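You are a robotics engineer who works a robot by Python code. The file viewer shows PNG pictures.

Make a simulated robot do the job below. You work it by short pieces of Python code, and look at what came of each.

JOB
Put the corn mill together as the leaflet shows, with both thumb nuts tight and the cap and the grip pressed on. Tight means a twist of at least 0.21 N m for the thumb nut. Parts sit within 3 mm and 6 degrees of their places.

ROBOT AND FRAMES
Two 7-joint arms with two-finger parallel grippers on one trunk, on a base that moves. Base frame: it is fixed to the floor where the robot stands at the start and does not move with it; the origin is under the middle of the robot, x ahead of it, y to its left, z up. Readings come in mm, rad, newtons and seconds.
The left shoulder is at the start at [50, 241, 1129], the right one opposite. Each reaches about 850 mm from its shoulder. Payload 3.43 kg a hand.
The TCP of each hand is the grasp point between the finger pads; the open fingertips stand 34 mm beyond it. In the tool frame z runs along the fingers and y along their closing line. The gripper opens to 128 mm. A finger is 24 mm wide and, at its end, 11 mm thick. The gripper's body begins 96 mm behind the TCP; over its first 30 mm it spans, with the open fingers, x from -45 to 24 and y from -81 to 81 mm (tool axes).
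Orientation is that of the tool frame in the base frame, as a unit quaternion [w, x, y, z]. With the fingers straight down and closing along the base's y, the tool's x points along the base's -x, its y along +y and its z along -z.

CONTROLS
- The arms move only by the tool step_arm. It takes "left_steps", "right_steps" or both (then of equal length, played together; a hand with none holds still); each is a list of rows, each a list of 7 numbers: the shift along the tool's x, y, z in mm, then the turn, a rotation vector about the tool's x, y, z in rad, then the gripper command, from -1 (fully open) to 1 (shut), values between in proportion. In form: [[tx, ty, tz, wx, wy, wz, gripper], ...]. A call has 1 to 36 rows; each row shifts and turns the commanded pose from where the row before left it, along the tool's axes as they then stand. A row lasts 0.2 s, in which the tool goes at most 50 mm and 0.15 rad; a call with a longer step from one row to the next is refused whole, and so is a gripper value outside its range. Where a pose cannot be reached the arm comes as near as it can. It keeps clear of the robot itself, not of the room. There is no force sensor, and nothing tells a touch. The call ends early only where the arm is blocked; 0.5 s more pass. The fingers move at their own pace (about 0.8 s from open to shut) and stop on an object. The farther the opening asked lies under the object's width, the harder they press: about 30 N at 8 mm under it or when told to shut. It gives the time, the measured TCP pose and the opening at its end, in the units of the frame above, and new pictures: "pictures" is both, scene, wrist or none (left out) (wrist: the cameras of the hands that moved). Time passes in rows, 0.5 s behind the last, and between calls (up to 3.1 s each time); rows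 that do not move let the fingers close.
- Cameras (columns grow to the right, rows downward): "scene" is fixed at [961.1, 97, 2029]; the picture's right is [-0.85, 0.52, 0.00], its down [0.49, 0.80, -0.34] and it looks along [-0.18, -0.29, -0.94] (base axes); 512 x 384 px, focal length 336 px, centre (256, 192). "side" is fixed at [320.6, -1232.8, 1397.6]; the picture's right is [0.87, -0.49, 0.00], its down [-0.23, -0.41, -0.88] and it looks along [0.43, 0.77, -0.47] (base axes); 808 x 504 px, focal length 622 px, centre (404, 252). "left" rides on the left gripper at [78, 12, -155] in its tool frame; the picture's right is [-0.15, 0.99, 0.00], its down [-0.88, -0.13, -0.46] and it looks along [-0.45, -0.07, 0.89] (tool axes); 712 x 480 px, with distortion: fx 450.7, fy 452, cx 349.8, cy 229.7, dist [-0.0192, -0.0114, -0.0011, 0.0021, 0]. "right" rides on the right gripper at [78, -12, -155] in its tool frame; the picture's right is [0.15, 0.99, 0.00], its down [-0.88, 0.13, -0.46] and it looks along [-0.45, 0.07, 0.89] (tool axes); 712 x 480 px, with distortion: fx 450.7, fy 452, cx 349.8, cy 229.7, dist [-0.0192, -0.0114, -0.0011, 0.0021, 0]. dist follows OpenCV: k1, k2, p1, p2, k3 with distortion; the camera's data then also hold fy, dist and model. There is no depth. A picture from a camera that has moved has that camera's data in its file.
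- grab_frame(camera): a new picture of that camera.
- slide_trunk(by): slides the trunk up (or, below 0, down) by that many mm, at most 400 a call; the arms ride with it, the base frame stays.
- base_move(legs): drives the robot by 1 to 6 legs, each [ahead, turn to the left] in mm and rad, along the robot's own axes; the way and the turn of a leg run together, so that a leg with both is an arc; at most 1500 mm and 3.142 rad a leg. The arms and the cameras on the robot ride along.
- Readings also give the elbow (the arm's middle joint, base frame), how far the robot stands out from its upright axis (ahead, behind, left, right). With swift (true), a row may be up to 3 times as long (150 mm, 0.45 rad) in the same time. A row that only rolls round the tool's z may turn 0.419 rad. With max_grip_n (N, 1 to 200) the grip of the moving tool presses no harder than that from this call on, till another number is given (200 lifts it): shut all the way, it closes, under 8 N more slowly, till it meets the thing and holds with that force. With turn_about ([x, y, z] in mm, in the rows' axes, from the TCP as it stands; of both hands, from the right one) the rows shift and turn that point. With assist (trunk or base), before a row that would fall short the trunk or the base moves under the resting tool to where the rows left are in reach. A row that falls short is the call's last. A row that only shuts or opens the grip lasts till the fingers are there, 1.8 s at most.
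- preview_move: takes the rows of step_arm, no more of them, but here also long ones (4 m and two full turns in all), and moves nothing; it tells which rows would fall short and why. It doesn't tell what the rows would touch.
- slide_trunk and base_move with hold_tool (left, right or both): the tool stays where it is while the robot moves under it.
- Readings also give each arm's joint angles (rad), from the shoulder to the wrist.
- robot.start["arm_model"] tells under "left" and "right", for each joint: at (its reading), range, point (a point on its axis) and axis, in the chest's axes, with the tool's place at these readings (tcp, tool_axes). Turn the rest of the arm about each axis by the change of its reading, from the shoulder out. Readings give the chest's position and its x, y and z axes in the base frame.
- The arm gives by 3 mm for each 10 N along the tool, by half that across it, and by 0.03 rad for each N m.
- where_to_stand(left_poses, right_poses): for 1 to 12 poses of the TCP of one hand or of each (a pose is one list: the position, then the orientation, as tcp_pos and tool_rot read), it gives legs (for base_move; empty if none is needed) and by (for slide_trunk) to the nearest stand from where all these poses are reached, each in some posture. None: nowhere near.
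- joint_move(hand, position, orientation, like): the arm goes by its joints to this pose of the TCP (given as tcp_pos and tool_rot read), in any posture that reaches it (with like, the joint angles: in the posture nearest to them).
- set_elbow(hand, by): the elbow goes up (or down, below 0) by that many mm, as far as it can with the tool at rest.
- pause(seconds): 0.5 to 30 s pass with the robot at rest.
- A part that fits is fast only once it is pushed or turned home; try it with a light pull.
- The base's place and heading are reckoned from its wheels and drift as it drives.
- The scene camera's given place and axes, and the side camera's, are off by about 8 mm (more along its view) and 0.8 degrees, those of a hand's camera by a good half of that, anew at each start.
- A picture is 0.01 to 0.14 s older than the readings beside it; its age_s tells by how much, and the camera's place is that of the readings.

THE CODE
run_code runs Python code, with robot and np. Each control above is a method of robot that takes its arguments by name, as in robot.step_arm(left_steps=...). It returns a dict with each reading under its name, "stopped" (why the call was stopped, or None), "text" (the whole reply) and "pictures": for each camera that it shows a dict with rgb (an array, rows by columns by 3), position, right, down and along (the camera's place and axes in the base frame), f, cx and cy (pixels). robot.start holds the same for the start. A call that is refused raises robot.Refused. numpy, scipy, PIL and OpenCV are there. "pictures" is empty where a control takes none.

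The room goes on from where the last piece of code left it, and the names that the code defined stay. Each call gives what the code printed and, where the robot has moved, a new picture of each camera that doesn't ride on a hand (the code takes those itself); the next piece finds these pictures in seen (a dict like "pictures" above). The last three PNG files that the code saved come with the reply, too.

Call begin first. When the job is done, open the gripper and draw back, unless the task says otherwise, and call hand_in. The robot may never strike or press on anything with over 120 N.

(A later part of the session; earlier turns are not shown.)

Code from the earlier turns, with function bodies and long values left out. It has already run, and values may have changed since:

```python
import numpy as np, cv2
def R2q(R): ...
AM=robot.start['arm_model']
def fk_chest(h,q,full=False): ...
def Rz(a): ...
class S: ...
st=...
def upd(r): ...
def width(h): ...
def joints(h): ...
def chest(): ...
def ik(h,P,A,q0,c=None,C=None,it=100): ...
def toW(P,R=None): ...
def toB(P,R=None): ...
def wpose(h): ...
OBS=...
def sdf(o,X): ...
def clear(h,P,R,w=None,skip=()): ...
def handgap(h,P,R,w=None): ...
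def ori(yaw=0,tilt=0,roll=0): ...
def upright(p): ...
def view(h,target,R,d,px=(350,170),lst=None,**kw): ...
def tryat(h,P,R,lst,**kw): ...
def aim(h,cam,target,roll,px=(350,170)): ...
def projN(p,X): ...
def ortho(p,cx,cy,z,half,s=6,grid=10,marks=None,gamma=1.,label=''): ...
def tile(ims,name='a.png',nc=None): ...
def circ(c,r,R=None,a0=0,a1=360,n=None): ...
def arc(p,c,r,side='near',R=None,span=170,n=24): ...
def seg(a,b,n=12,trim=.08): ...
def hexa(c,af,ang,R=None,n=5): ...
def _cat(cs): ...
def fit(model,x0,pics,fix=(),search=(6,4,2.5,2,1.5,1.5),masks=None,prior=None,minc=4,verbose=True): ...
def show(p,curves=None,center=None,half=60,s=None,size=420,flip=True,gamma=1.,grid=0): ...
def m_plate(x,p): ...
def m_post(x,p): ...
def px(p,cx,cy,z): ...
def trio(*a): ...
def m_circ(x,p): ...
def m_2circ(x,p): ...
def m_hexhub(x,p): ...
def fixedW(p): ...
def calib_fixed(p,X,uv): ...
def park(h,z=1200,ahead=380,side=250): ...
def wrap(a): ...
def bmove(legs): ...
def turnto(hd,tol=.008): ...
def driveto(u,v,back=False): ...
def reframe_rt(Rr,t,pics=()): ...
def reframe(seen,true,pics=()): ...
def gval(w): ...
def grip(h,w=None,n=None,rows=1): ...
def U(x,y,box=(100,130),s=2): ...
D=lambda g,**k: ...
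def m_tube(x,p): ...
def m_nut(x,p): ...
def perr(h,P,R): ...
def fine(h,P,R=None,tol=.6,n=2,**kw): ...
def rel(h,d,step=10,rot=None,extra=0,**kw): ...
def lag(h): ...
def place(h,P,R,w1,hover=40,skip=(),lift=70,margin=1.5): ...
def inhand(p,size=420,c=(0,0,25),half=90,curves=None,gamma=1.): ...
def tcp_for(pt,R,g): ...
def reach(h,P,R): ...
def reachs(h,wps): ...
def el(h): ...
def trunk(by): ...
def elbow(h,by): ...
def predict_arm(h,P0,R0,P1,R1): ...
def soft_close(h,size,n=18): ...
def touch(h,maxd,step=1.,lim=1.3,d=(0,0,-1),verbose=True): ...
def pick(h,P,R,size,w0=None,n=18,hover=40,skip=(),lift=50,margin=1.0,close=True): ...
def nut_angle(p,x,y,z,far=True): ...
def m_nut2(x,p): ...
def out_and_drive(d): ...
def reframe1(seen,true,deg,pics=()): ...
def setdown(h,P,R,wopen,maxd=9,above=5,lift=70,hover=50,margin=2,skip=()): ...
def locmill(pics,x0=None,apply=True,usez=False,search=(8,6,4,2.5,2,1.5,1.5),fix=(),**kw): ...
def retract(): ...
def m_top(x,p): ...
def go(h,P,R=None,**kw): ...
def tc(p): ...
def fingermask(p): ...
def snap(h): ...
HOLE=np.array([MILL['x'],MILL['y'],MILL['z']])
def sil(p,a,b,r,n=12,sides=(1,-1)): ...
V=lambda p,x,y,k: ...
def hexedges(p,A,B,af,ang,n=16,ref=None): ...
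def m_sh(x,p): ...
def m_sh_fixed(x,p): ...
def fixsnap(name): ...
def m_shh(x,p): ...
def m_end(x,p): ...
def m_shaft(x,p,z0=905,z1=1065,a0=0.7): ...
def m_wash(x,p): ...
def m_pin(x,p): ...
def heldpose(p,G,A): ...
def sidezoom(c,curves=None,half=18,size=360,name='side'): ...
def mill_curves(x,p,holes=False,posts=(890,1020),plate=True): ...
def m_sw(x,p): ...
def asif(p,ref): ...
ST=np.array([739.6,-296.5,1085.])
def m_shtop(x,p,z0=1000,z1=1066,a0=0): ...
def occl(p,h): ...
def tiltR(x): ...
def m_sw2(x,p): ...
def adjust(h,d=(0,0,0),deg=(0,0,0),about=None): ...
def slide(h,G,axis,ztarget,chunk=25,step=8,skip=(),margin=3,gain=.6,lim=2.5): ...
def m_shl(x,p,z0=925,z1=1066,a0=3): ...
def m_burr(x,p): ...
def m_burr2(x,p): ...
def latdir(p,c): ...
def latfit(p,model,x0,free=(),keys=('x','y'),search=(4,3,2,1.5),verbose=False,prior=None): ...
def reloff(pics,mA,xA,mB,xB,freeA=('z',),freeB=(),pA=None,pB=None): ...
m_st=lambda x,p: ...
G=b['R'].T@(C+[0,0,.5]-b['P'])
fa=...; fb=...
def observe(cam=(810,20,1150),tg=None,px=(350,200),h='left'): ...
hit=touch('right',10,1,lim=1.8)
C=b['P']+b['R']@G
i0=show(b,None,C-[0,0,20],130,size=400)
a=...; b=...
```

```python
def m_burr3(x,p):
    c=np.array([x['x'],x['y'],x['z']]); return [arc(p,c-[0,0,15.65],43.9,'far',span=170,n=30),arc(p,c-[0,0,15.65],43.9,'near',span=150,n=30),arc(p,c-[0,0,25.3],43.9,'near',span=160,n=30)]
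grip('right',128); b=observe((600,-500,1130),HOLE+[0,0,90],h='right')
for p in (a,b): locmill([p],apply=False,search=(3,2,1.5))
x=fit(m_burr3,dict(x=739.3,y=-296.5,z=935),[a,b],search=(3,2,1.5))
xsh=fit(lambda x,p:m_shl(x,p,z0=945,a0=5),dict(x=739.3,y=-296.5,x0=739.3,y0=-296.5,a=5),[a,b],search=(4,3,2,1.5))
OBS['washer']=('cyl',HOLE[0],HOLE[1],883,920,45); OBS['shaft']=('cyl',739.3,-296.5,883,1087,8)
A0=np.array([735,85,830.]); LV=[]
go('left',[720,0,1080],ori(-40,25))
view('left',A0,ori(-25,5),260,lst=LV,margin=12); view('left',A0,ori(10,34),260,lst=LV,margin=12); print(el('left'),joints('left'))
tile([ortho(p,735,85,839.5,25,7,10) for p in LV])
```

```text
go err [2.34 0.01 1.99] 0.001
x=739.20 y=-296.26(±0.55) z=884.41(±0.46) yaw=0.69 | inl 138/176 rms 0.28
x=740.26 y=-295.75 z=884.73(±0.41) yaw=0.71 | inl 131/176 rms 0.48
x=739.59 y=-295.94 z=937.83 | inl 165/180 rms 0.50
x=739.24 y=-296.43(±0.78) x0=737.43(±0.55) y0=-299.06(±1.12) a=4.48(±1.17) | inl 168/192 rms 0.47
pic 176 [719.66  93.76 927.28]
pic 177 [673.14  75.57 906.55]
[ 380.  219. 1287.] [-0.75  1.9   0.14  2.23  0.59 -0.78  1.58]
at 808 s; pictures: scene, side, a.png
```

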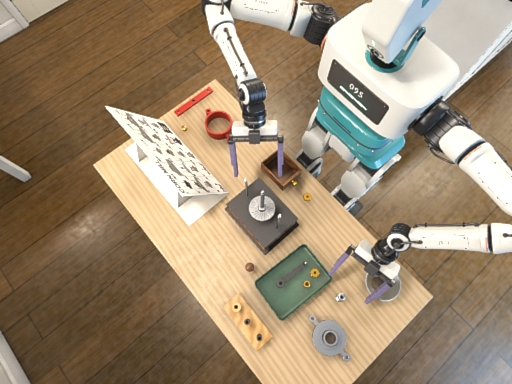

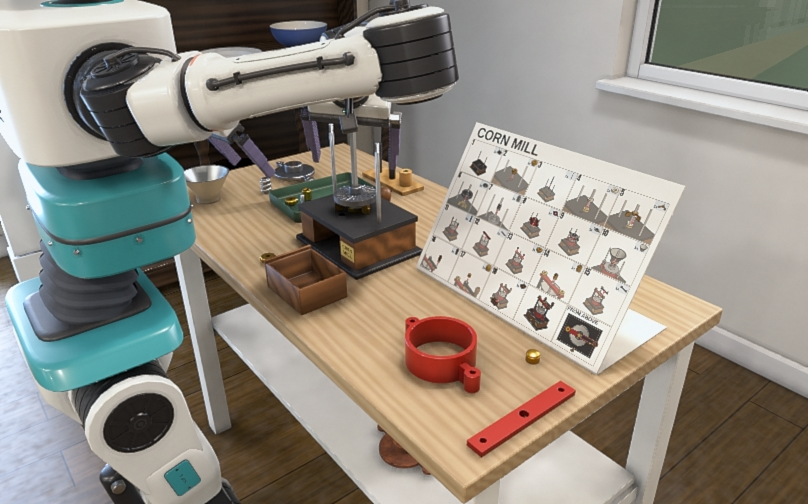

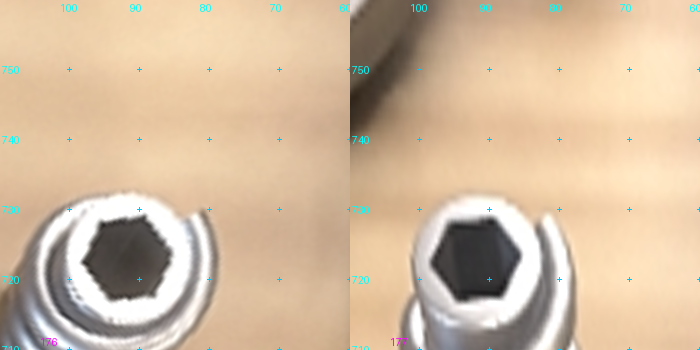

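```python
x_a=fit(m_hexhub,dict(x=723,y=92,z=839.5,r=9.3,af=11.5,a=33),LV,search=(3,2,1.5,1.5))
OBS['auger']=('cyl',x_a['x'],x_a['y'],801,841,14)
P,Rr=aim('right',(545,-470,945),HOLE+[0,0,25],0,px=(350,170)); print(P,clear('right',P,Rr)[:2])
go('right',P+[-10,-30,70],Rr); go('right',P,Rr,margin=6); b=snap('right'); print(el('right'),joints('right'))
xm=locmill([b],apply=False,search=(3,2,1.5))
c=np.array([xm['x'],xm['y'],xm['z']])
tile([show(b,[arc(b,c+[0,0,h],r,span=60,n=10) for h,r in((0,16.8),(11.2,16.8),(18,15.8),(26,15),(28,44),(37.7,44))],c+[0,0,25],90,size=800,gamma=.7)])
```

```text
x=723.01 y=91.92 z=839.30 r=9.36 af=11.47 a=36.81(±3.60) | inl 143/156 rms 0.33
[ 672.27 -360.57  938.33] [(8.7, 'finger', 'postR'), (19.2, 'finger', 'mill')]
[ 475. -785. 1124.] [ 1.08  0.91 -1.78  2.29 -0.16 -0.75  1.52]
x=739.42 y=-296.09 z=884.15 yaw=0.66 | inl 125/176 rms 0.34
at 810 s; pictures: scene, side, a.png
```

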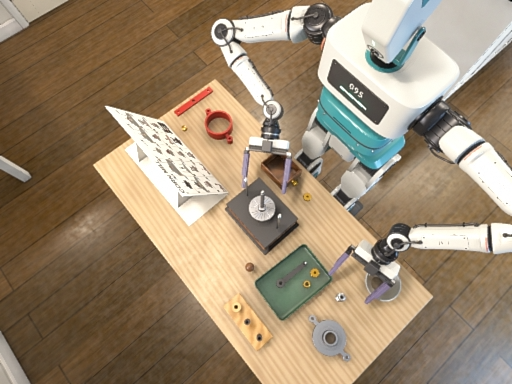

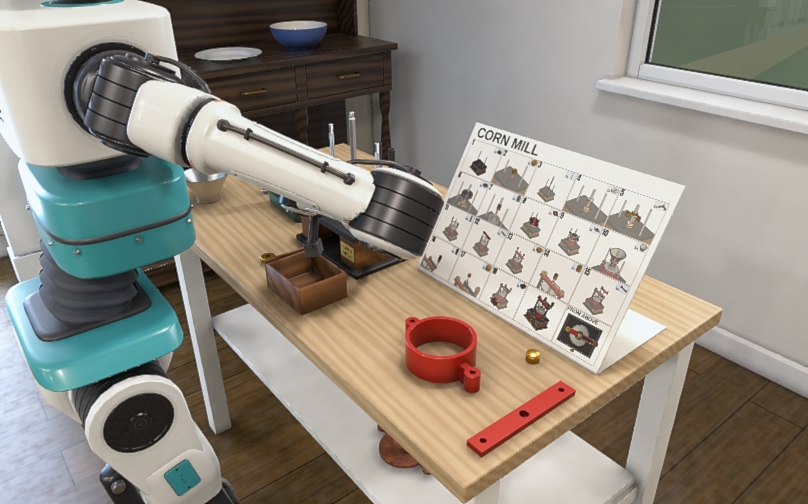

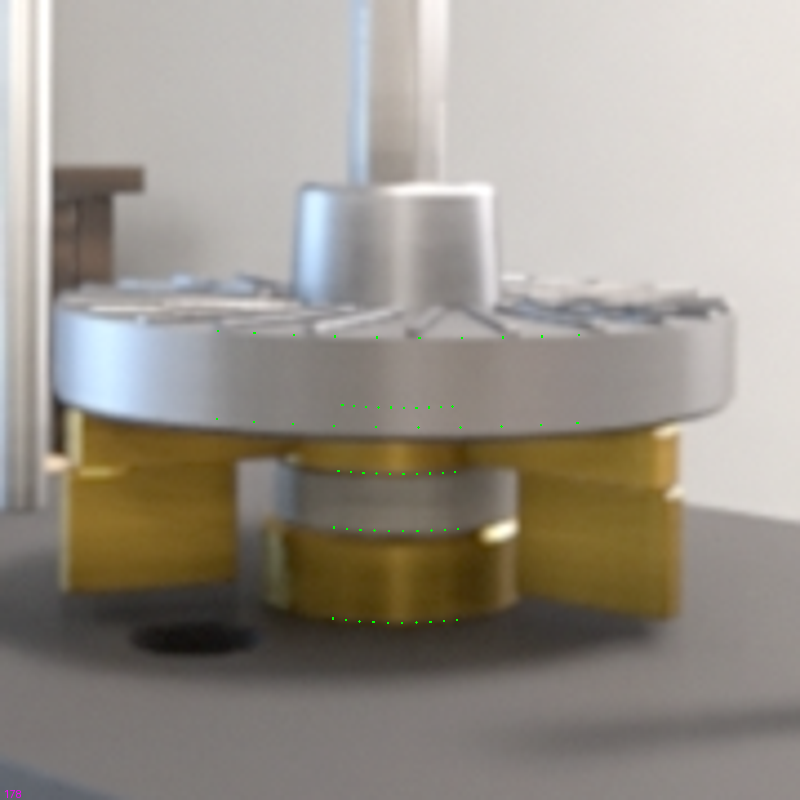

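```python
P0,R0=wpose('right'); go('right',P0+[-20,-40,70],R0,margin=4); go('right',[660,-480,1120],ori(55,45))
b=observe((730,-600,1150),ST-[0,0,10],px=(350,190),h='right'); print(el('right'),joints('right'))
OBS.pop('auger'); hd=x_a['a']-60; R=ori(hd,34)
P=tcp_for((x_a['x'],x_a['y'],825),R,(1,0,21)); print(hd,clear('left',P,R,48)[:3])
ps=pick('left',P,R,26,w0=48,n=25,hover=45,lift=40)
b=ps[1]
xs=fit(m_hexhub,dict(x_a),[b],fix=('z','r','af'),search=(4,3,2,1.5)); xs2=fit(m_hexhub,dict(xs),[asif(ps[2],b)],fix=('z','r','af'),search=(3,2,1.5))
tile([inhand(ps[0],size=360),inhand(b,size=360),inhand(ps[2],size=360)])
```

```text
[ 487. -799. 1248.] [ 1.72  0.97 -1.68  1.64  2.47 -1.03 -0.96]
-23.190606697122 [(6.8, 'finger', 'table'), (14.0, 'finger', 'tray2'), (21.8, 'finger', 'tray1')]
at [-0.36 -0.01 -0.34] [-2.31  1.28 -1.07]
width 24.7 grasp pose [712.47  96.13 842.37] lag [-0.57 -0.32 -0.43]
width 24.7
x=723.28 y=91.49 z=839.30 r=9.36 af=11.47 a=36.62(±4.58) | inl 72/78 rms 0.31
x=723.23 y=91.50 z=839.30 r=9.36 af=11.47 a=36.59(±4.68) | inl 73/78 rms 0.34
at 828 s; pictures: scene, side, a.png
```

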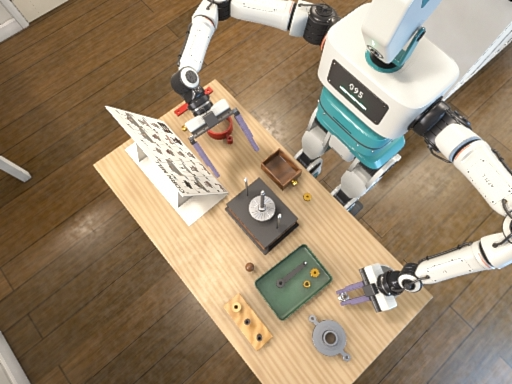

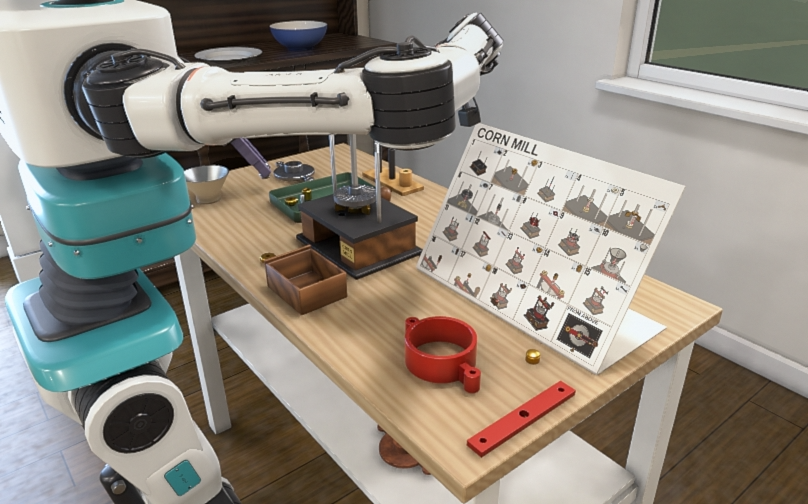

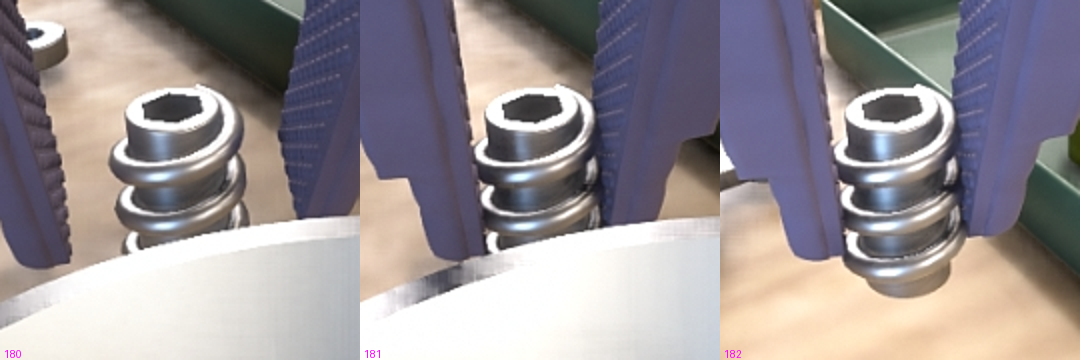

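```python
G=b['R'].T@(np.array([xs['x'],xs['y'],xs['z']])-b['P']); Rg=b['R'].copy(); yaw_g=xs['a']-60; print(G)
go('left',wpose('left')[0]+[10,-20,120],Rg); go('left',[720,-120,1175],Rg)
R=Rz(np.radians(5-yaw_g))@Rg
P=tcp_for(ST+[0,0,38+6],R,G); go('left',P+[0,0,25],R); print(fine('left',P,R,skip=('shaft',)))
a=snap('left'); b=occl(snap('right'),'left'); print(el('left'),joints('left'),handgap('left',*wpose('left')))
C=a['P']+a['R']@G
def m_aug(x,p):
    c=np.array([x['x'],x['y'],x['z']]); Q=tiltR(x); u=Q[:,2]
    return ([circ(c,9.36,Q,n=20)] if p['h']=='left' else [])+[arc(p,c-u*38,9.3,'near',Q,span=170,n=16)]
m_st=lambda x,p:m_shtop(x,p,z0=1015,z1=1066,a0=5)
xsh=fit(m_st,dict(x=ST[0],y=ST[1],a=5,af=11.03),[a,b],fix=('af',),search=(4,3,2,1.5))
o,fa,fb=reloff([a,b],m_aug,dict(x=C[0],y=C[1],z=C[2]),m_st,xsh,freeA=('z',)); print([f['z'] for f in fa],C)
tile([show(p,m_aug(u,p)+m_st(v,p),size=500) for p,u,v in zip((a,b),fa,fb)])
```

```text
[-8.04 -0.09  9.12]
Traceback (most recent call last):
  File "code109", line 3, in <module>
    go('left',wpose('left')[0]+[10,-20,120],Rg); go('left',[720,-120,1175],Rg)
                                                 ~~^^^^^^^^^^^^^^^^^^^^^^^^^^^
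RuntimeError: PREVIEW: left hand would fall short: row 5, 6, 7, 8, 9 (row 5: joint 2, 7 at its end (1 is at the shoulder); short by 8.0 mm and 0.0 rad; another posture of the arm reaches the last pose; with assist the robot looks for a place from which the rows are in reach)
at 830 s; pictures: scene, side
```

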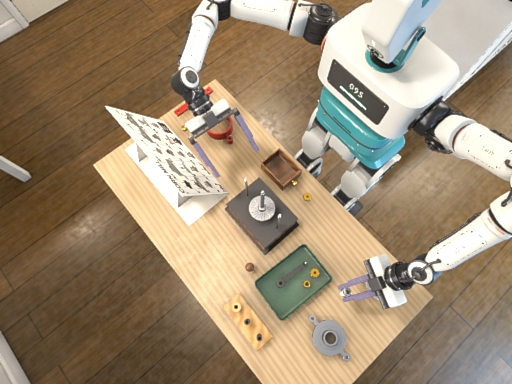

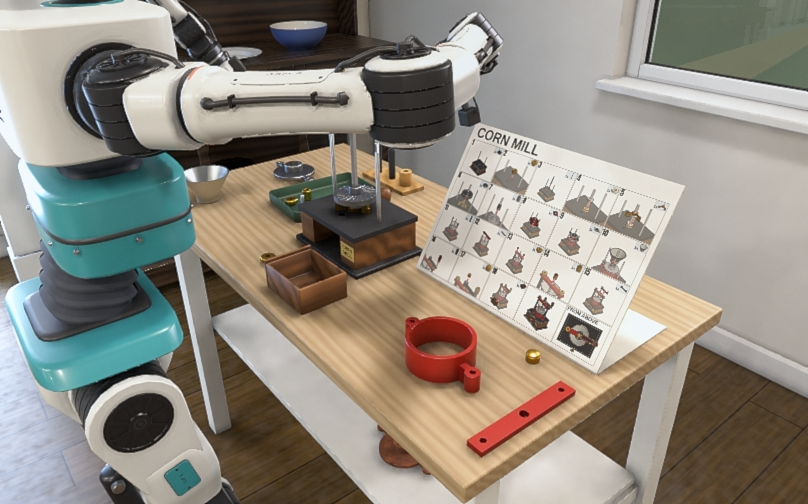

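```python
def postures(h,P,R,n=40,seed=0):
    rg=np.array(AM[h]['range']); rs=np.random.RandomState(seed); out=[]; c,C=chest()
    for i in range(n):
        q,e=ik(h,*toB(P,R),rg[:,0]+(rg[:,1]-rg[:,0])*(.15+.7*rs.rand(7)),it=60)
        if e<1e-3:
            m=np.minimum(q-rg[:,0],rg[:,1]-q).min(); out.append((round(float(m),2),q.round(2).tolist(),toW(c+C@fk_chest(h,q,True)[2][3]).round().tolist()))
    return sorted(out,reverse=True)
print(joints('left'),el('left'),wpose('left')[0])
R=Rz(np.radians(5-yaw_g))@Rg
for z in (1130,975):
    for o in postures('left',tcp_for((ST[0],ST[1],z),R,G),R)[:6]: print(z,o)
```

```text
[-0.46  2.52 -0.32  1.98  0.72  0.23  1.4 ] [ 420.  114. 1441.] [ 722.31   76.99 1002.94]
1130 (0.57, [2.32, 0.17, -2.0, 1.85, -1.52, 1.2, -1.43], [525.0, -36.0, 1429.0])
1130 (0.32, [1.83, 0.26, -1.5, 1.85, -1.88, 1.69, -1.49], [587.0, -10.0, 1306.0])
1130 (0.13, [1.64, 0.23, -1.31, 1.85, 1.1, -1.87, 1.57], [599.0, -19.0, 1252.0])
1130 (0.11, [1.62, 0.22, -1.28, 1.85, 1.08, -1.89, 1.56], [599.0, -21.0, 1245.0])
1130 (0.05, [1.54, 0.2, -1.21, 1.85, -2.14, 1.96, -1.62], [601.0, -28.0, 1224.0])
1130 (0.04, [1.53, 0.19, -1.2, 1.85, 1.0, -1.97, 1.51], [601.0, -29.0, 1221.0])
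975 (0.41, [1.99, 0.08, -2.15, 1.89, -1.94, 1.13, -1.11], [581.0, -61.0, 1342.0])
975 (0.33, [1.37, 0.26, -1.54, 1.89, -2.35, 1.68, -1.47], [592.0, -9.0, 1167.0])
975 (0.17, [1.13, 0.23, -1.3, 1.89, 0.58, -1.84, 1.48], [572.0, -20.0, 1099.0])
975 (0.15, [1.09, 0.21, -1.26, 1.89, -2.6, 1.86, -1.7], [568.0, -23.0, 1089.0])
975 (0.13, [1.06, 0.21, -1.24, 1.89, 0.52, -1.88, 1.42], [565.0, -25.0, 1082.0])
975 (0.13, [1.06, 0.2, -1.23, 1.89, 0.51, -1.88, 1.41], [564.0, -26.0, 1081.0])
at 830 s; pictures: none, as the robot has not moved
```

```python
def jsim(h,q1):
    q0=joints(h); c,C=chest(); res=[]; lo=9e9; tl=0; R0=wpose(h)[1]
    for s in np.linspace(0,1,21):
        q=q0+(np.array(q1)-q0)*s; P,A,pts,_=fk_chest(h,q,True); P,A=toW(c+C@P,C@A); pts=np.array([toW(c+C@p) for p in pts])
        X=np.vstack([np.linspace(pts[1],pts[3],12),np.linspace(pts[3],pts[5],12)])
        res.append((min(clear(h,P,A)[0][0],handgap(h,P,A)),min(float(sdf(o,X).min())-60 for o in OBS.values()),P.round().tolist()))
    return round(min(r[0] for r in res)),round(min(r[1] for r in res)),[r[2] for r in res[::4]]
def jmove(h,P,R,like):
    Pb,Rb=toB(np.array(P,float),R); r=upd(robot.joint_move(hand=h,position=[float(v) for v in Pb],orientation=R2q(Rb),like=[float(v) for v in like])); st.cmd.pop(h,None); print(joints(h),el(h),perr(h,P,R))
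go('left',[760,130,1110],Rg); print(joints('left'))
Pj=np.array([760,130,1160.])
for like in ([2.3,0.9,-2.0,1.7,1.6,-1.0,0.8],[2.0,1.1,-2.0,1.7,1.6,-.6,0.8]):
    q,e=ik('left',*toB(Pj,Rg),like); print(q,e,jsim('left',q))
```

```text
[-0.32  2.55 -0.34  1.69  0.15  0.59  2.01]
[ 2.33  1.38 -2.03  1.63  1.82 -1.26 -0.16] 3.543698963151785e-06 (228, 312, [[759.0, 129.0, 1110.0], [741.0, 315.0, 1237.0], [679.0, 431.0, 1206.0], [703.0, 400.0, 1108.0], [766.0, 262.0, 1090.0], [760.0, 130.0, 1160.0]])
[ 2.23  1.39 -1.91  1.63  1.8  -1.28 -0.16] 9.219407259866577e-06 (234, 320, [[759.0, 129.0, 1110.0], [746.0, 309.0, 1238.0], [685.0, 427.0, 1214.0], [703.0, 403.0, 1119.0], [763.0, 269.0, 1095.0], [760.0, 130.0, 1160.0]])
at 831 s; pictures: scene, side
```

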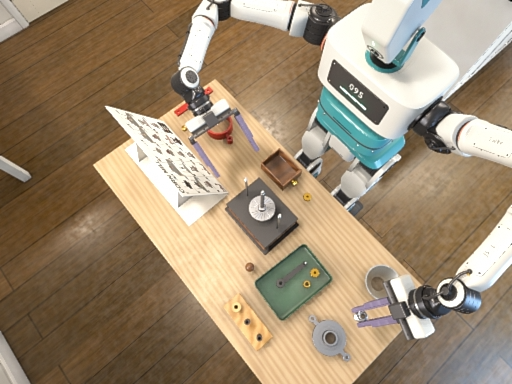

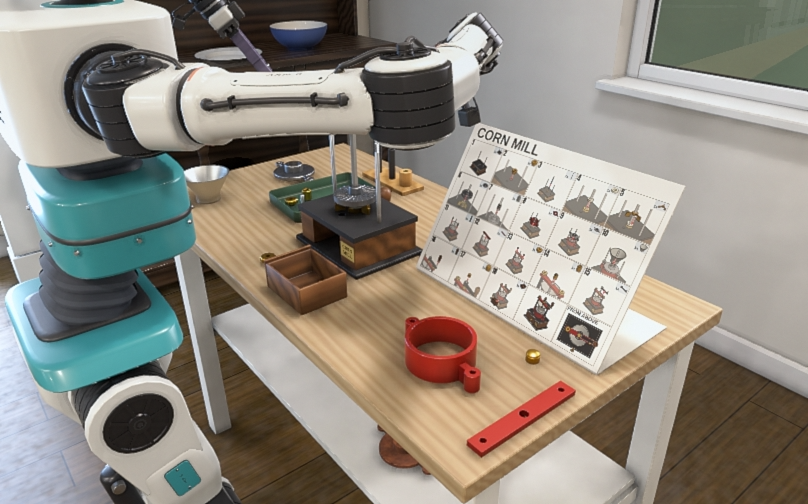

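```python
q,e=ik('left',*toB(Pj,Rg),[2.3,0.9,-2.0,1.7,1.6,-1.0,0.8]); jmove('left',Pj,Rg,q); print(width('left'))
go('left',[730,-120,1175],Rg)
R=Rz(np.radians(5-yaw_g))@Rg
P=tcp_for(ST+[0,0,38+6],R,G); go('left',P+[0,0,25],R); print(fine('left',P,R,skip=('shaft',)))
a=snap('left'); b=occl(snap('right'),'left'); print(el('left'),joints('left'),handgap('left',*wpose('left')))
C=a['P']+a['R']@G
def m_aug(x,p):
    c=np.array([x['x'],x['y'],x['z']]); Q=tiltR(x); u=Q[:,2]
    return ([circ(c,9.36,Q,n=20)] if p['h']=='left' else [])+[arc(p,c-u*38,9.3,'near',Q,span=170,n=16)]
m_st=lambda x,p:m_shtop(x,p,z0=1015,z1=1066,a0=5)
xsh=fit(m_st,dict(x=ST[0],y=ST[1],a=5,af=11.03),[a,b],fix=('af',),search=(4,3,2,1.5))
o,fa,fb=reloff([a,b],m_aug,dict(x=C[0],y=C[1],z=C[2]),m_st,xsh,freeA=('z',)); print([f['z'] for f in fa],C)
tile([show(p,m_aug(u,p)+m_st(v,p),size=500) for p,u,v in zip((a,b),fa,fb)])
```

```text
Traceback (most recent call last):
  File "code112", line 2, in <module>
    q,e=ik('left',*toB(Pj,Rg),[2.3,0.9,-2.0,1.7,1.6,-1.0,0.8]); jmove('left',Pj,Rg,q); print(width('left'))
                                                                ~~~~~^^^^^^^^^^^^^^^^
  File "code111", line 10, in jmove
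    Pb,Rb=toB(np.array(P,float),R); r=upd(robot.joint_move(hand=h,position=[float(v) for v in Pb],orientation=R2q(Rb),like=[float(v) for v in like])); st.cmd.pop(h,None); print(joints(h),el(h),perr(h,P,R))
                                          ~~~~~~~~~~~~~~~~^^^^^^^^^^^^^^^^^^^^^^^^^^^^^^^^^^^^^^^^^^^^^^^^^^^^^^^^^^^^^^^^^^^^^^^^^^^^^^^^^^^^^^^^^^
Refused: it found no way there; nothing moved
at 831 s; pictures: scene, side
```

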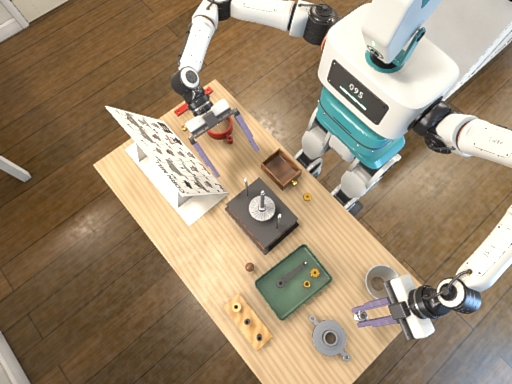

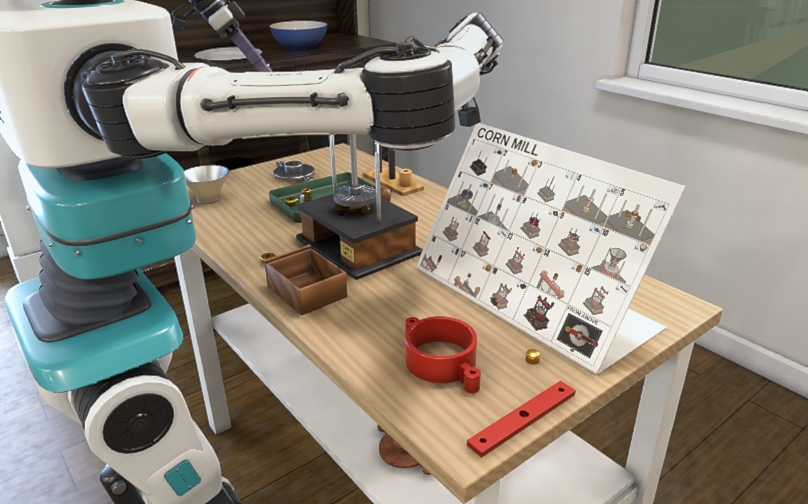

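```python
def selfmotion(h,P,R,sign,n=80,ds=.08):
    q=joints(h).copy(); c,C=chest(); rg=np.array(AM[h]['range']); out=[]; v0=None
    q,e=ik(h,*toB(P,R),q)
    for i in range(n):
        p,a,pts,axs=fk_chest(h,q,True); J=np.vstack([np.cross(axs,p-pts).T/200,axs.T]); v=np.linalg.svd(J)[2][-1]
        if v0 is None: v=v*np.sign(v[0])*sign
        elif v@v0<0: v=-v
        v0=v; q,e=ik(h,*toB(P,R),q+v*ds); m=np.minimum(q-rg[:,0],rg[:,1]-q).min()
        if e>1e-3 or (m<.03 and i>3): break
        out.append((q.copy(),toW(c+C@fk_chest(h,q,True)[2][3])))
    return out
Pj=np.array([760,130,1110.])
SM=selfmotion('left',Pj,Rg,1,n=110)
for q,e in SM[::8]: print(q,e.round())
```

```text
[-0.31  2.52 -0.32  1.69  0.09  0.58  2.06] [ 387.  114. 1455.]
[-0.24  2.33 -0.18  1.69 -0.38  0.61  2.42] [ 363.  156. 1424.]
[-0.21  2.1   0.01  1.69 -0.83  0.75  2.73] [ 346.  196. 1373.]
[-0.33  1.85  0.35  1.69 -1.17  0.97  2.91] [ 341.  225. 1306.]
[-0.68  1.74  0.82  1.69 -1.32  1.11  2.96] [ 345.  232. 1266.]
at 831 s; pictures: none, as the robot has not moved
```

```python
for like in ([-0.25,2.0,0.15,1.69,2.15,-0.85,-0.3],[2.3,1.35,-2.0,1.69,1.8,-1.2,-0.16]):
    q,e=ik('left',*toB(Pj+[0,0,20],Rg),like); s=jsim('left',q); print(q,e,s)
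    if e<1e-3 and min(s[:2])>100: jmove('left',Pj+[0,0,20],Rg,q); print(width('left'))
```

```text
[-0.21  2.    0.16  1.67  2.16 -0.89 -0.31] 1.8962920336839547e-05 (240, 375, [[759.0, 129.0, 1110.0], [832.0, 136.0, 1168.0], [858.0, 179.0, 1201.0], [845.0, 214.0, 1188.0], [809.0, 199.0, 1149.0], [760.0, 130.0, 1130.0]])
Traceback (most recent call last):
  File "code114", line 4, in <module>
    if e<1e-3 and min(s[:2])>100: jmove('left',Pj+[0,0,20],Rg,q); print(width('left'))
                                  ~~~~~^^^^^^^^^^^^^^^^^^^^^^^^^
  File "code111", line 10, in jmove
    Pb,Rb=toB(np.array(P,float),R); r=upd(robot.joint_move(hand=h,position=[float(v) for v in Pb],orientation=R2q(Rb),like=[float(v) for v in like])); st.cmd.pop(h,None); print(joints(h),el(h),perr(h,P,R))
                                          ~~~~~~~~~~~~~~~~^^^^^^^^^^^^^^^^^^^^^^^^^^^^^^^^^^^^^^^^^^^^^^^^^^^^^^^^^^^^^^^^^^^^^^^^^^^^^^^^^^^^^^^^^^
Refused: it found no way there; nothing moved
at 831 s; pictures: scene, side
```

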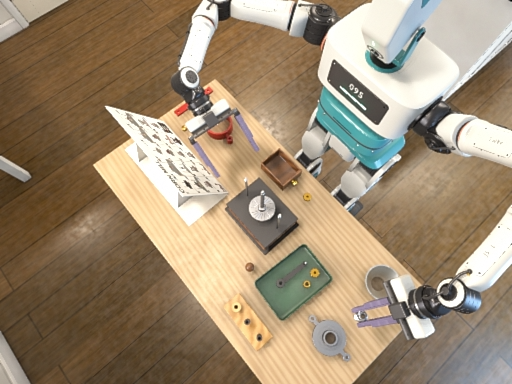

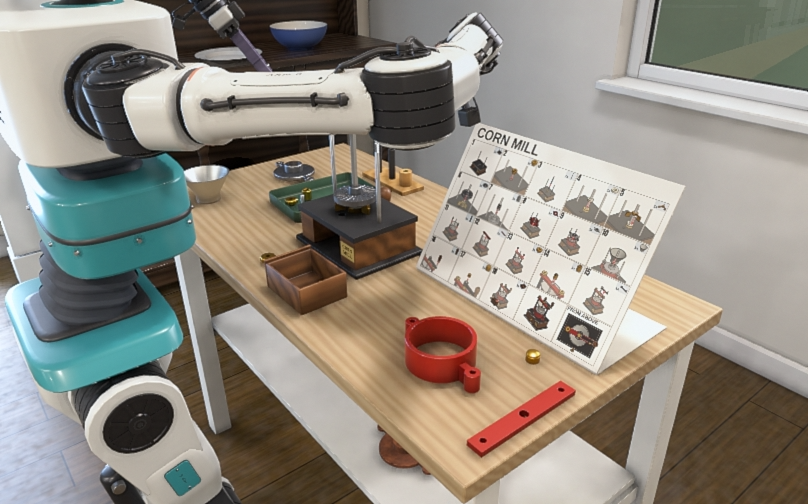

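```python
go('left',[722,77,1003],Rg); print(joints('left'))
go('left',[715,92,905],Rg); print(joints('left'),el('left'))
elbow('left',-170)
```

```text
[-0.4   2.4  -0.27  1.98  0.02  0.18  2.03]
[-0.71  2.17 -0.12  1.9  -0.04  0.02  1.89] [ 424.  187. 1343.]
elbow [ 421.  185. 1342.] [(171, 'hopper'), (238, 'table')] [-0.71  2.17 -0.12  1.9  -0.04  0.02  1.89]
at 836 s; pictures: scene, side
```

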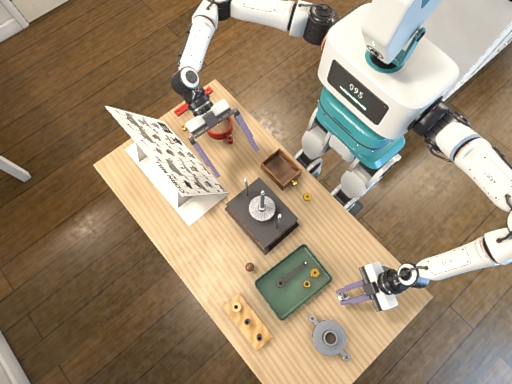

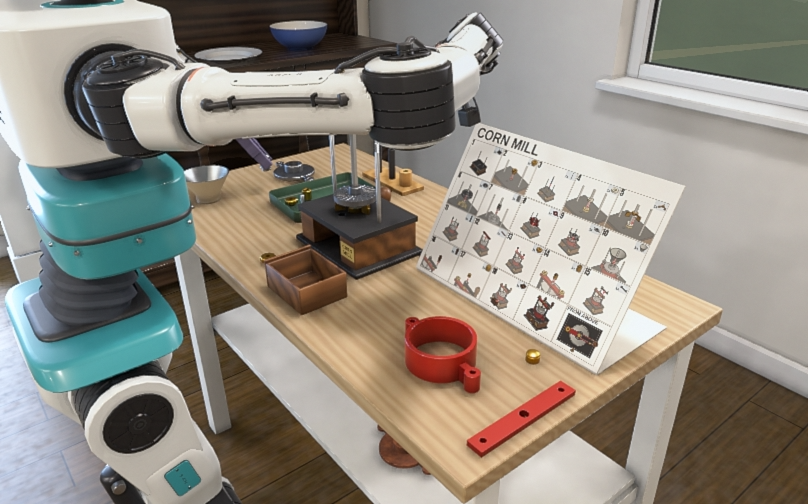

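```python
R1=Rz(np.radians(35))@Rg
go('left',[735,85,930],R1); print(joints('left'),el('left'))
go('left',[780,60,1000],R1); print(joints('left'),el('left'))
elbow('left',-150)
```

```text
[-0.75  2.46 -0.04  2.05  0.52 -0.42  2.16] [ 473.  122. 1386.]
[-0.63  2.56  0.05  1.96  1.18 -0.36  1.61] [ 461.   95. 1421.]
elbow [ 420.  209. 1276.] [(243, 'postL'), (275, 'hopper')] [-1.12  1.97  0.92  1.96  1.08 -0.99  1.17]
at 840 s; pictures: scene, side
```

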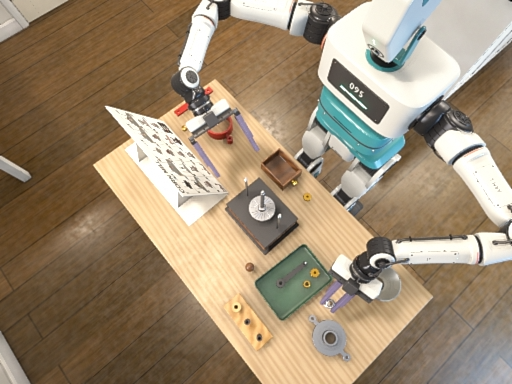

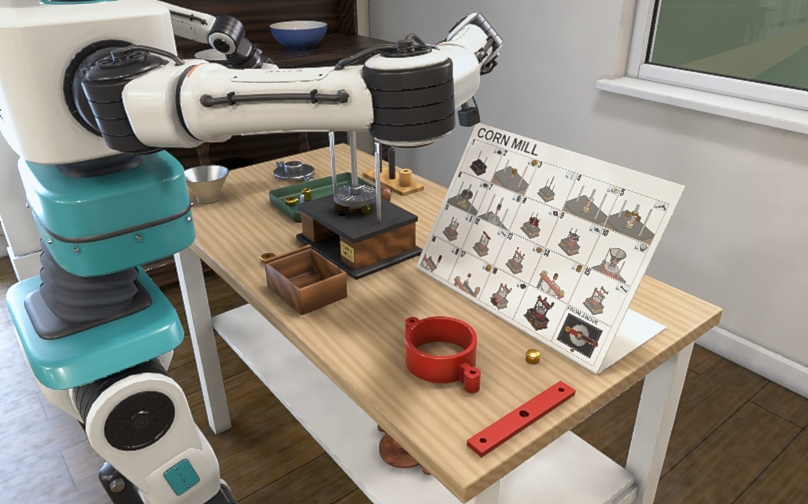

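```python
R1=Rz(np.radians(25))@Rg; Pj=np.array([730,240,1080.])
go('left',Pj,R1); print(joints('left'),el('left'))
if el('left')[2]>1260: elbow('left',1235-el('left')[2])
q0=joints('left'); q,e=ik('left',*toB(Pj+[0,0,10],R1),[1.7,1.45,-1.6,q0[3],q0[4],q0[5],q0[6]]); s=jsim('left',q); print(q,e,s)
if e<1e-3 and min(s[:2])>80: jmove('left',Pj+[0,0,10],R1,q); print(width('left'))
```

```text
[-0.57  1.51  0.77  1.69  1.48 -1.19  0.13] [ 303.  237. 1216.]
[ 1.74  1.6  -1.56  1.68  1.52 -1.17  0.13] 9.446757227890767e-07 (211, 333, [[730.0, 239.0, 1081.0], [738.0, 228.0, 1083.0], [742.0, 224.0, 1088.0], [740.0, 228.0, 1093.0], [735.0, 235.0, 1094.0], [730.0, 240.0, 1090.0]])
[-1.08  1.53  1.26  1.69  1.5  -1.17  0.13] [ 304.  238. 1234.] (array([ 0.16, -0.4 , -0.31]), array([ 3.22,  0.81, -2.6 ]))
24.7
at 847 s; pictures: scene, side
```

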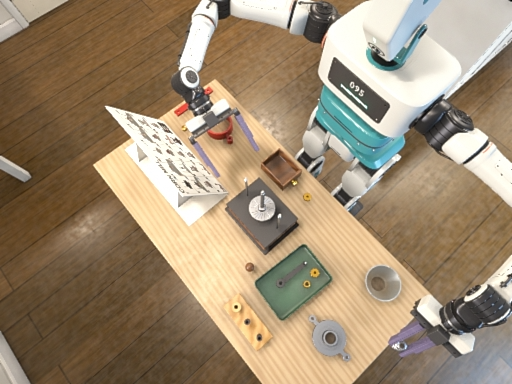

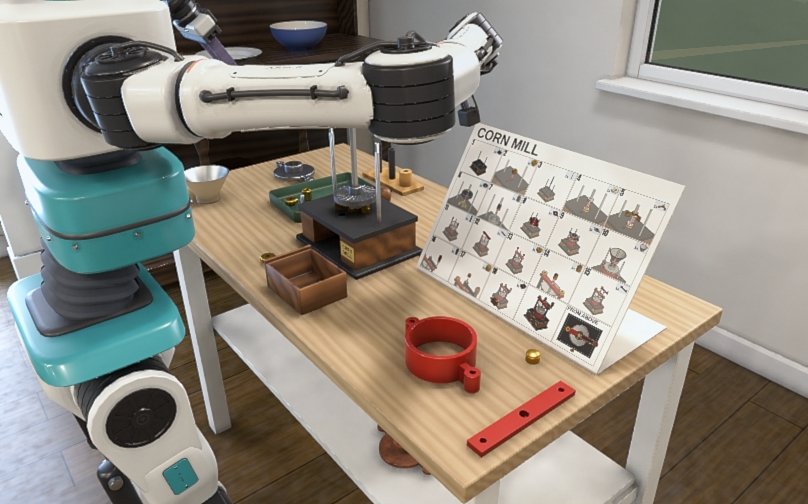

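```python
elbow('left',-80)
go('left',[750,110,1090],R1); print(joints('left'),el('left'))
elbow('left',1300-el('left')[2]); print(st.r['chest position'])
```

```text
elbow [ 327.  228. 1158.] [(295, 'hopper'), (324, 'table')] [ 0.19  1.29  0.26  1.69  1.27 -1.45  0.07]
go err [ 0.18 -0.39 -3.73] 0.004
[ 0.6   1.17 -0.19  1.96  1.12 -1.57  0.46] [ 379.  214. 1134.]
elbow [ 344.  233. 1265.] [(349, 'hopper'), (357, 'postL')] [ 2.4   1.41 -2.28  1.95  1.4  -1.12  0.61]
[353.0, -122.7, 1226.6]
at 854 s; pictures: scene, side
```

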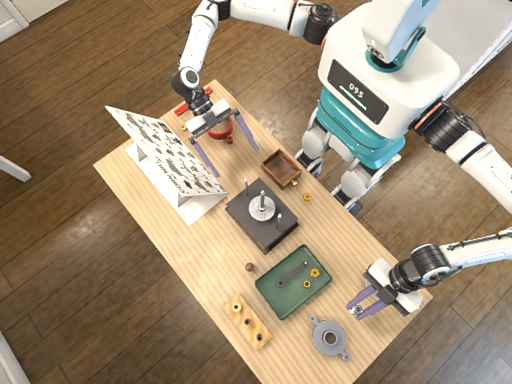

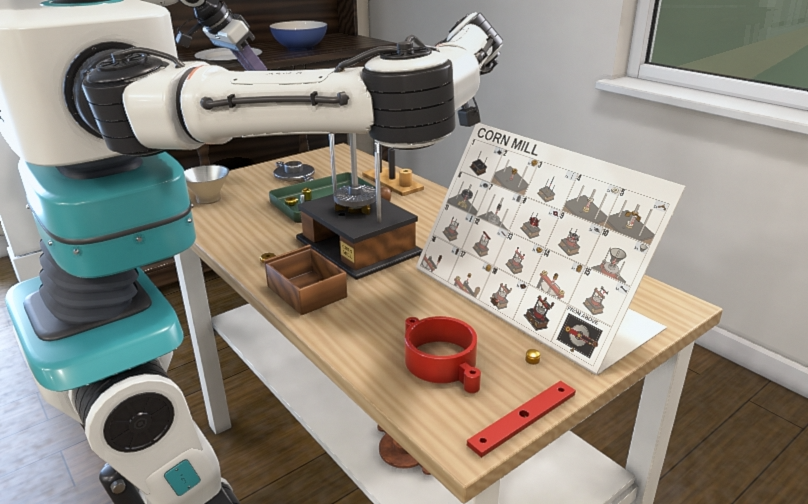

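```python
R=Rz(np.radians(5-yaw_g))@Rg
go('left',[740,-120,1175],R); print(joints('left'))
P=tcp_for(ST+[0,0,38+6],R,G); go('left',P+[0,0,25],R); print(fine('left',P,R,skip=('shaft',)))
a=snap('left'); b=occl(snap('right'),'left'); print(el('left'),joints('left'),handgap('left',*wpose('left')))
C=a['P']+a['R']@G
def m_aug(x,p):
    c=np.array([x['x'],x['y'],x['z']]); Q=tiltR(x); u=Q[:,2]
    return ([circ(c,9.36,Q,n=20)] if p['h']=='left' else [])+[arc(p,c-u*38,9.3,'near',Q,span=170,n=16)]
m_st=lambda x,p:m_shtop(x,p,z0=1015,z1=1066,a0=5)
xsh=fit(m_st,dict(x=ST[0],y=ST[1],a=5,af=11.03),[a,b],fix=('af',),search=(4,3,2,1.5))
o,fa,fb=reloff([a,b],m_aug,dict(x=C[0],y=C[1],z=C[2]),m_st,xsh,freeA=('z',)); print([f['z'] for f in fa],C)
tile([show(p,m_aug(u,p)+m_st(v,p),size=500) for p,u,v in zip((a,b),fa,fb)])
```

```text
[ 2.31  0.79 -1.93  2.05  1.53 -1.34  1.33]
(array([ 0.37, -0.33,  0.13]), array([ 1.09,  0.91, -3.74]))
[ 543.  -26. 1402.] [ 2.2   0.21 -1.88  1.85  1.53 -1.32  1.71] 68.96511325917815
x=739.78 y=-295.54 a=3.41(±0.80) af=11.03 | inl 191/192 rms 0.36
lateral [ 1.94 -0.95] offset [1.01 1.97]
[1128.8190570294714, 1127.3051764108377] [ 739.9  -297.11 1128.77]
at 861 s; pictures: scene, side, a.png
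```

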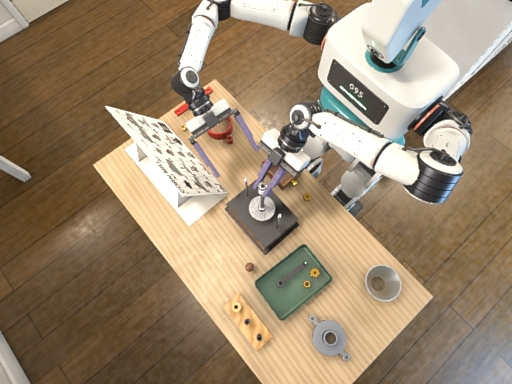

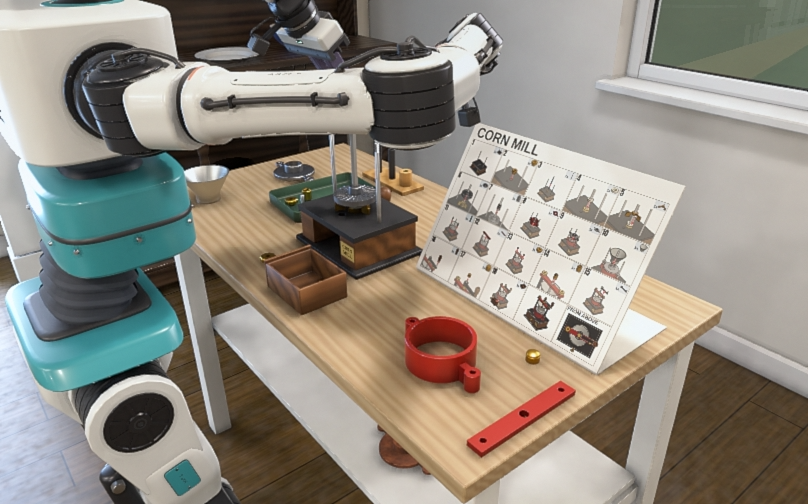

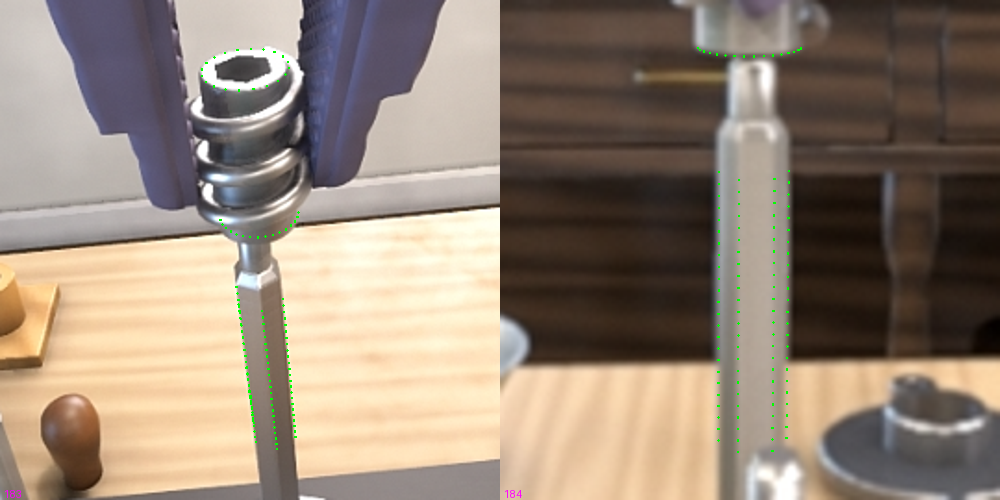

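```python
adjust('left',(o[0]*.9,o[1]*.9,0),(0,0,-1),C)
a=snap('left'); b=occl(snap('right'),'left'); C=a['P']+a['R']@G
o,fa,fb=reloff([a,b],m_aug,dict(x=C[0],y=C[1],z=C[2]),m_st,xsh,freeA=('z',))
if np.linalg.norm(o)>.5: rel('left',[o[0]*.8,o[1]*.8,0])
hit=touch('left',56,2.5,lim=2.2); a=snap('left'); b=snap('right'); C=a['P']+a['R']@G; print(C)
tile([show(p,None,C-[0,0,15],80,size=380) for p in (a,b)])
```

```text
lateral [-0.4  -0.91] offset [ 0.9  -0.39]
touch [(2.5, 0.4), (5.0, -0.5), (7.5, -0.3), (10.0, -0.5), (12.5, -0.2), (15.0, -0.3), (17.5, -1.1), (20.0, -1.1), (22.5, 0.0), (25.0, -0.6), (27.5, 0.1), (30.0, -1.1), (32.5, -0.2), (35.0, -1.0), (37.5, -0.2), (40.0, -0.8), (42.5, -0.6), (45.0, -1.5), (47.5, -0.2), (50.0, -1.2), (52.5, -0.3), (55.0, -1.0), (56.0, 0.0)] free pos [ 728.72 -296.5  1076.69]
[ 740.4  -295.85 1073.32]
at 874 s; pictures: scene, side, a.png
```

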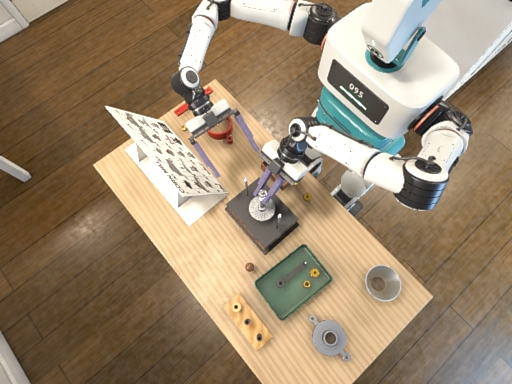

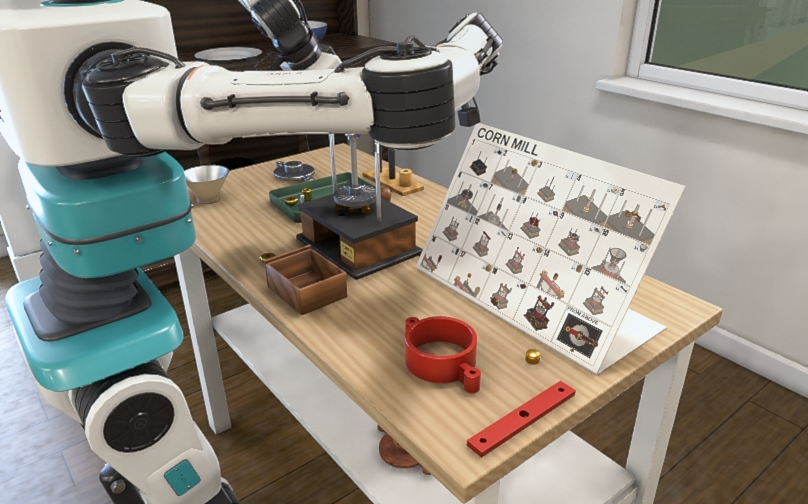

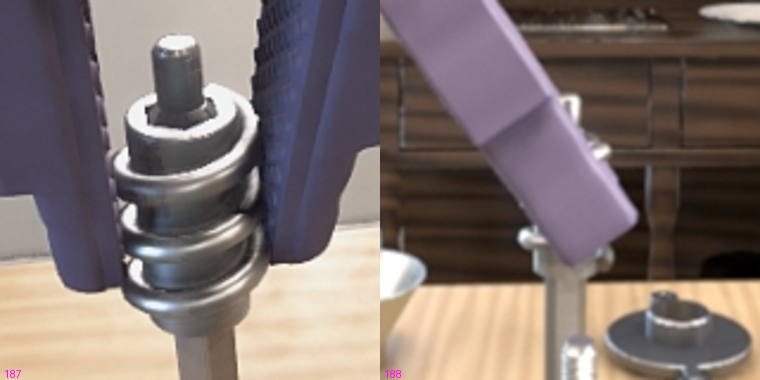

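```python
C=slide('left',G,(739.8,-296),980,skip=('washer','shaft'),chunk=20,step=6)
hit=touch('left',10,1,lim=1.8); a=snap('left'); C=a['P']+a['R']@G; print(C); i0=show(a,None,C-[0,0,30],110,size=400)
if hit and C[2]<978:
    rel('left',[0,0,1.8]); grip('left',None,6); grip('left',42); rel('left',[-5,0,10],5); go('left',wpose('left')[0]+[-55,0,25],margin=1,skip=('washer',)); go('left',wpose('left')[0]+[-10,70,120],ori(-25,36),margin=5); grip('left',128)
    a=observe((800,20,1150))
    OBS['auger']=('cyl',HOLE[0],HOLE[1],920,976,14)
    R0_=np.array([624.6,-694.3,835.]); RV=[]
    go('right',[690,-560,1080],ori(60,30))
    view('right',R0_,ori(30,0),330,lst=RV,margin=12); view('right',R0_,ori(-4,30),300,lst=RV,margin=12); print(el('right'),joints('right'))
    tile([i0,show(a,None,HOLE+[0,0,100],150,size=400)]+[show(p,None,R0_,170,size=400) for p in RV[-1:]])
```

```text
clear (1.1, 'hand', 'other hand', np.float64(0.5))
Traceback (most recent call last):
  File "code121", line 2, in <module>
    C=slide('left',G,(739.8,-296),980,skip=('washer','shaft'),chunk=20,step=6)
RuntimeError: too close
at 874 s; pictures: none, as the robot has not moved
```

```python
P0,R0=wpose('right'); go('right',P0+[0,-60,0],R0,margin=5)
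C=slide('left',G,(739.8,-296),980,skip=('washer','shaft'),chunk=20,step=6)
hit=touch('left',10,1,lim=1.8); a=snap('left'); C=a['P']+a['R']@G; print(C); i0=show(a,None,C-[0,0,30],110,size=400)
if hit and C[2]<978:
    rel('left',[0,0,1.8]); grip('left',None,6); grip('left',42); rel('left',[-5,0,10],5); go('left',wpose('left')[0]+[-55,0,25],margin=1,skip=('washer',)); go('left',wpose('left')[0]+[-10,70,120],ori(-25,36),margin=5); grip('left',128)
    a=observe((800,20,1150))
    OBS['auger']=('cyl',HOLE[0],HOLE[1],920,976,14)
    R0_=np.array([624.6,-694.3,835.]); RV=[]
    go('right',[690,-560,1080],ori(60,30))
    view('right',R0_,ori(30,0),330,lst=RV,margin=12); view('right',R0_,ori(5,22),300,lst=RV,margin=12); print(el('right'),joints('right'))
    tile([i0,show(a,None,HOLE+[0,0,100],150,size=400)]+[show(p,None,R0_,170,size=400) for p in RV[-1:]])
```

```text
clear (41.6, 'finger', 'postL', np.float64(0.5))
[[1.0, -0.6, -0.6], [-0.2, 0.6, -0.1], [-0.4, 0.4, -0.8], [0.1, -0.4, 0.2], [0.6, 0.6, -0.2]]
touch [(1.0, -1.0), (2.0, -0.0), (3.0, -0.2), (4.0, 0.2), (5.0, 1.4), (6.0, 2.1)] HIT pos [ 728.03 -296.96  978.99]
[ 739.74 -296.12  976.06]
pic 191 [ 596.65 -720.52  994.27]
pic 192 [ 551.01 -708.03  946.16]
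[ 194. -845. 1183.] [ 1.82  1.98 -2.01  2.47  1.18 -1.18  0.48]
at 900 s; pictures: scene, side, a.png
```

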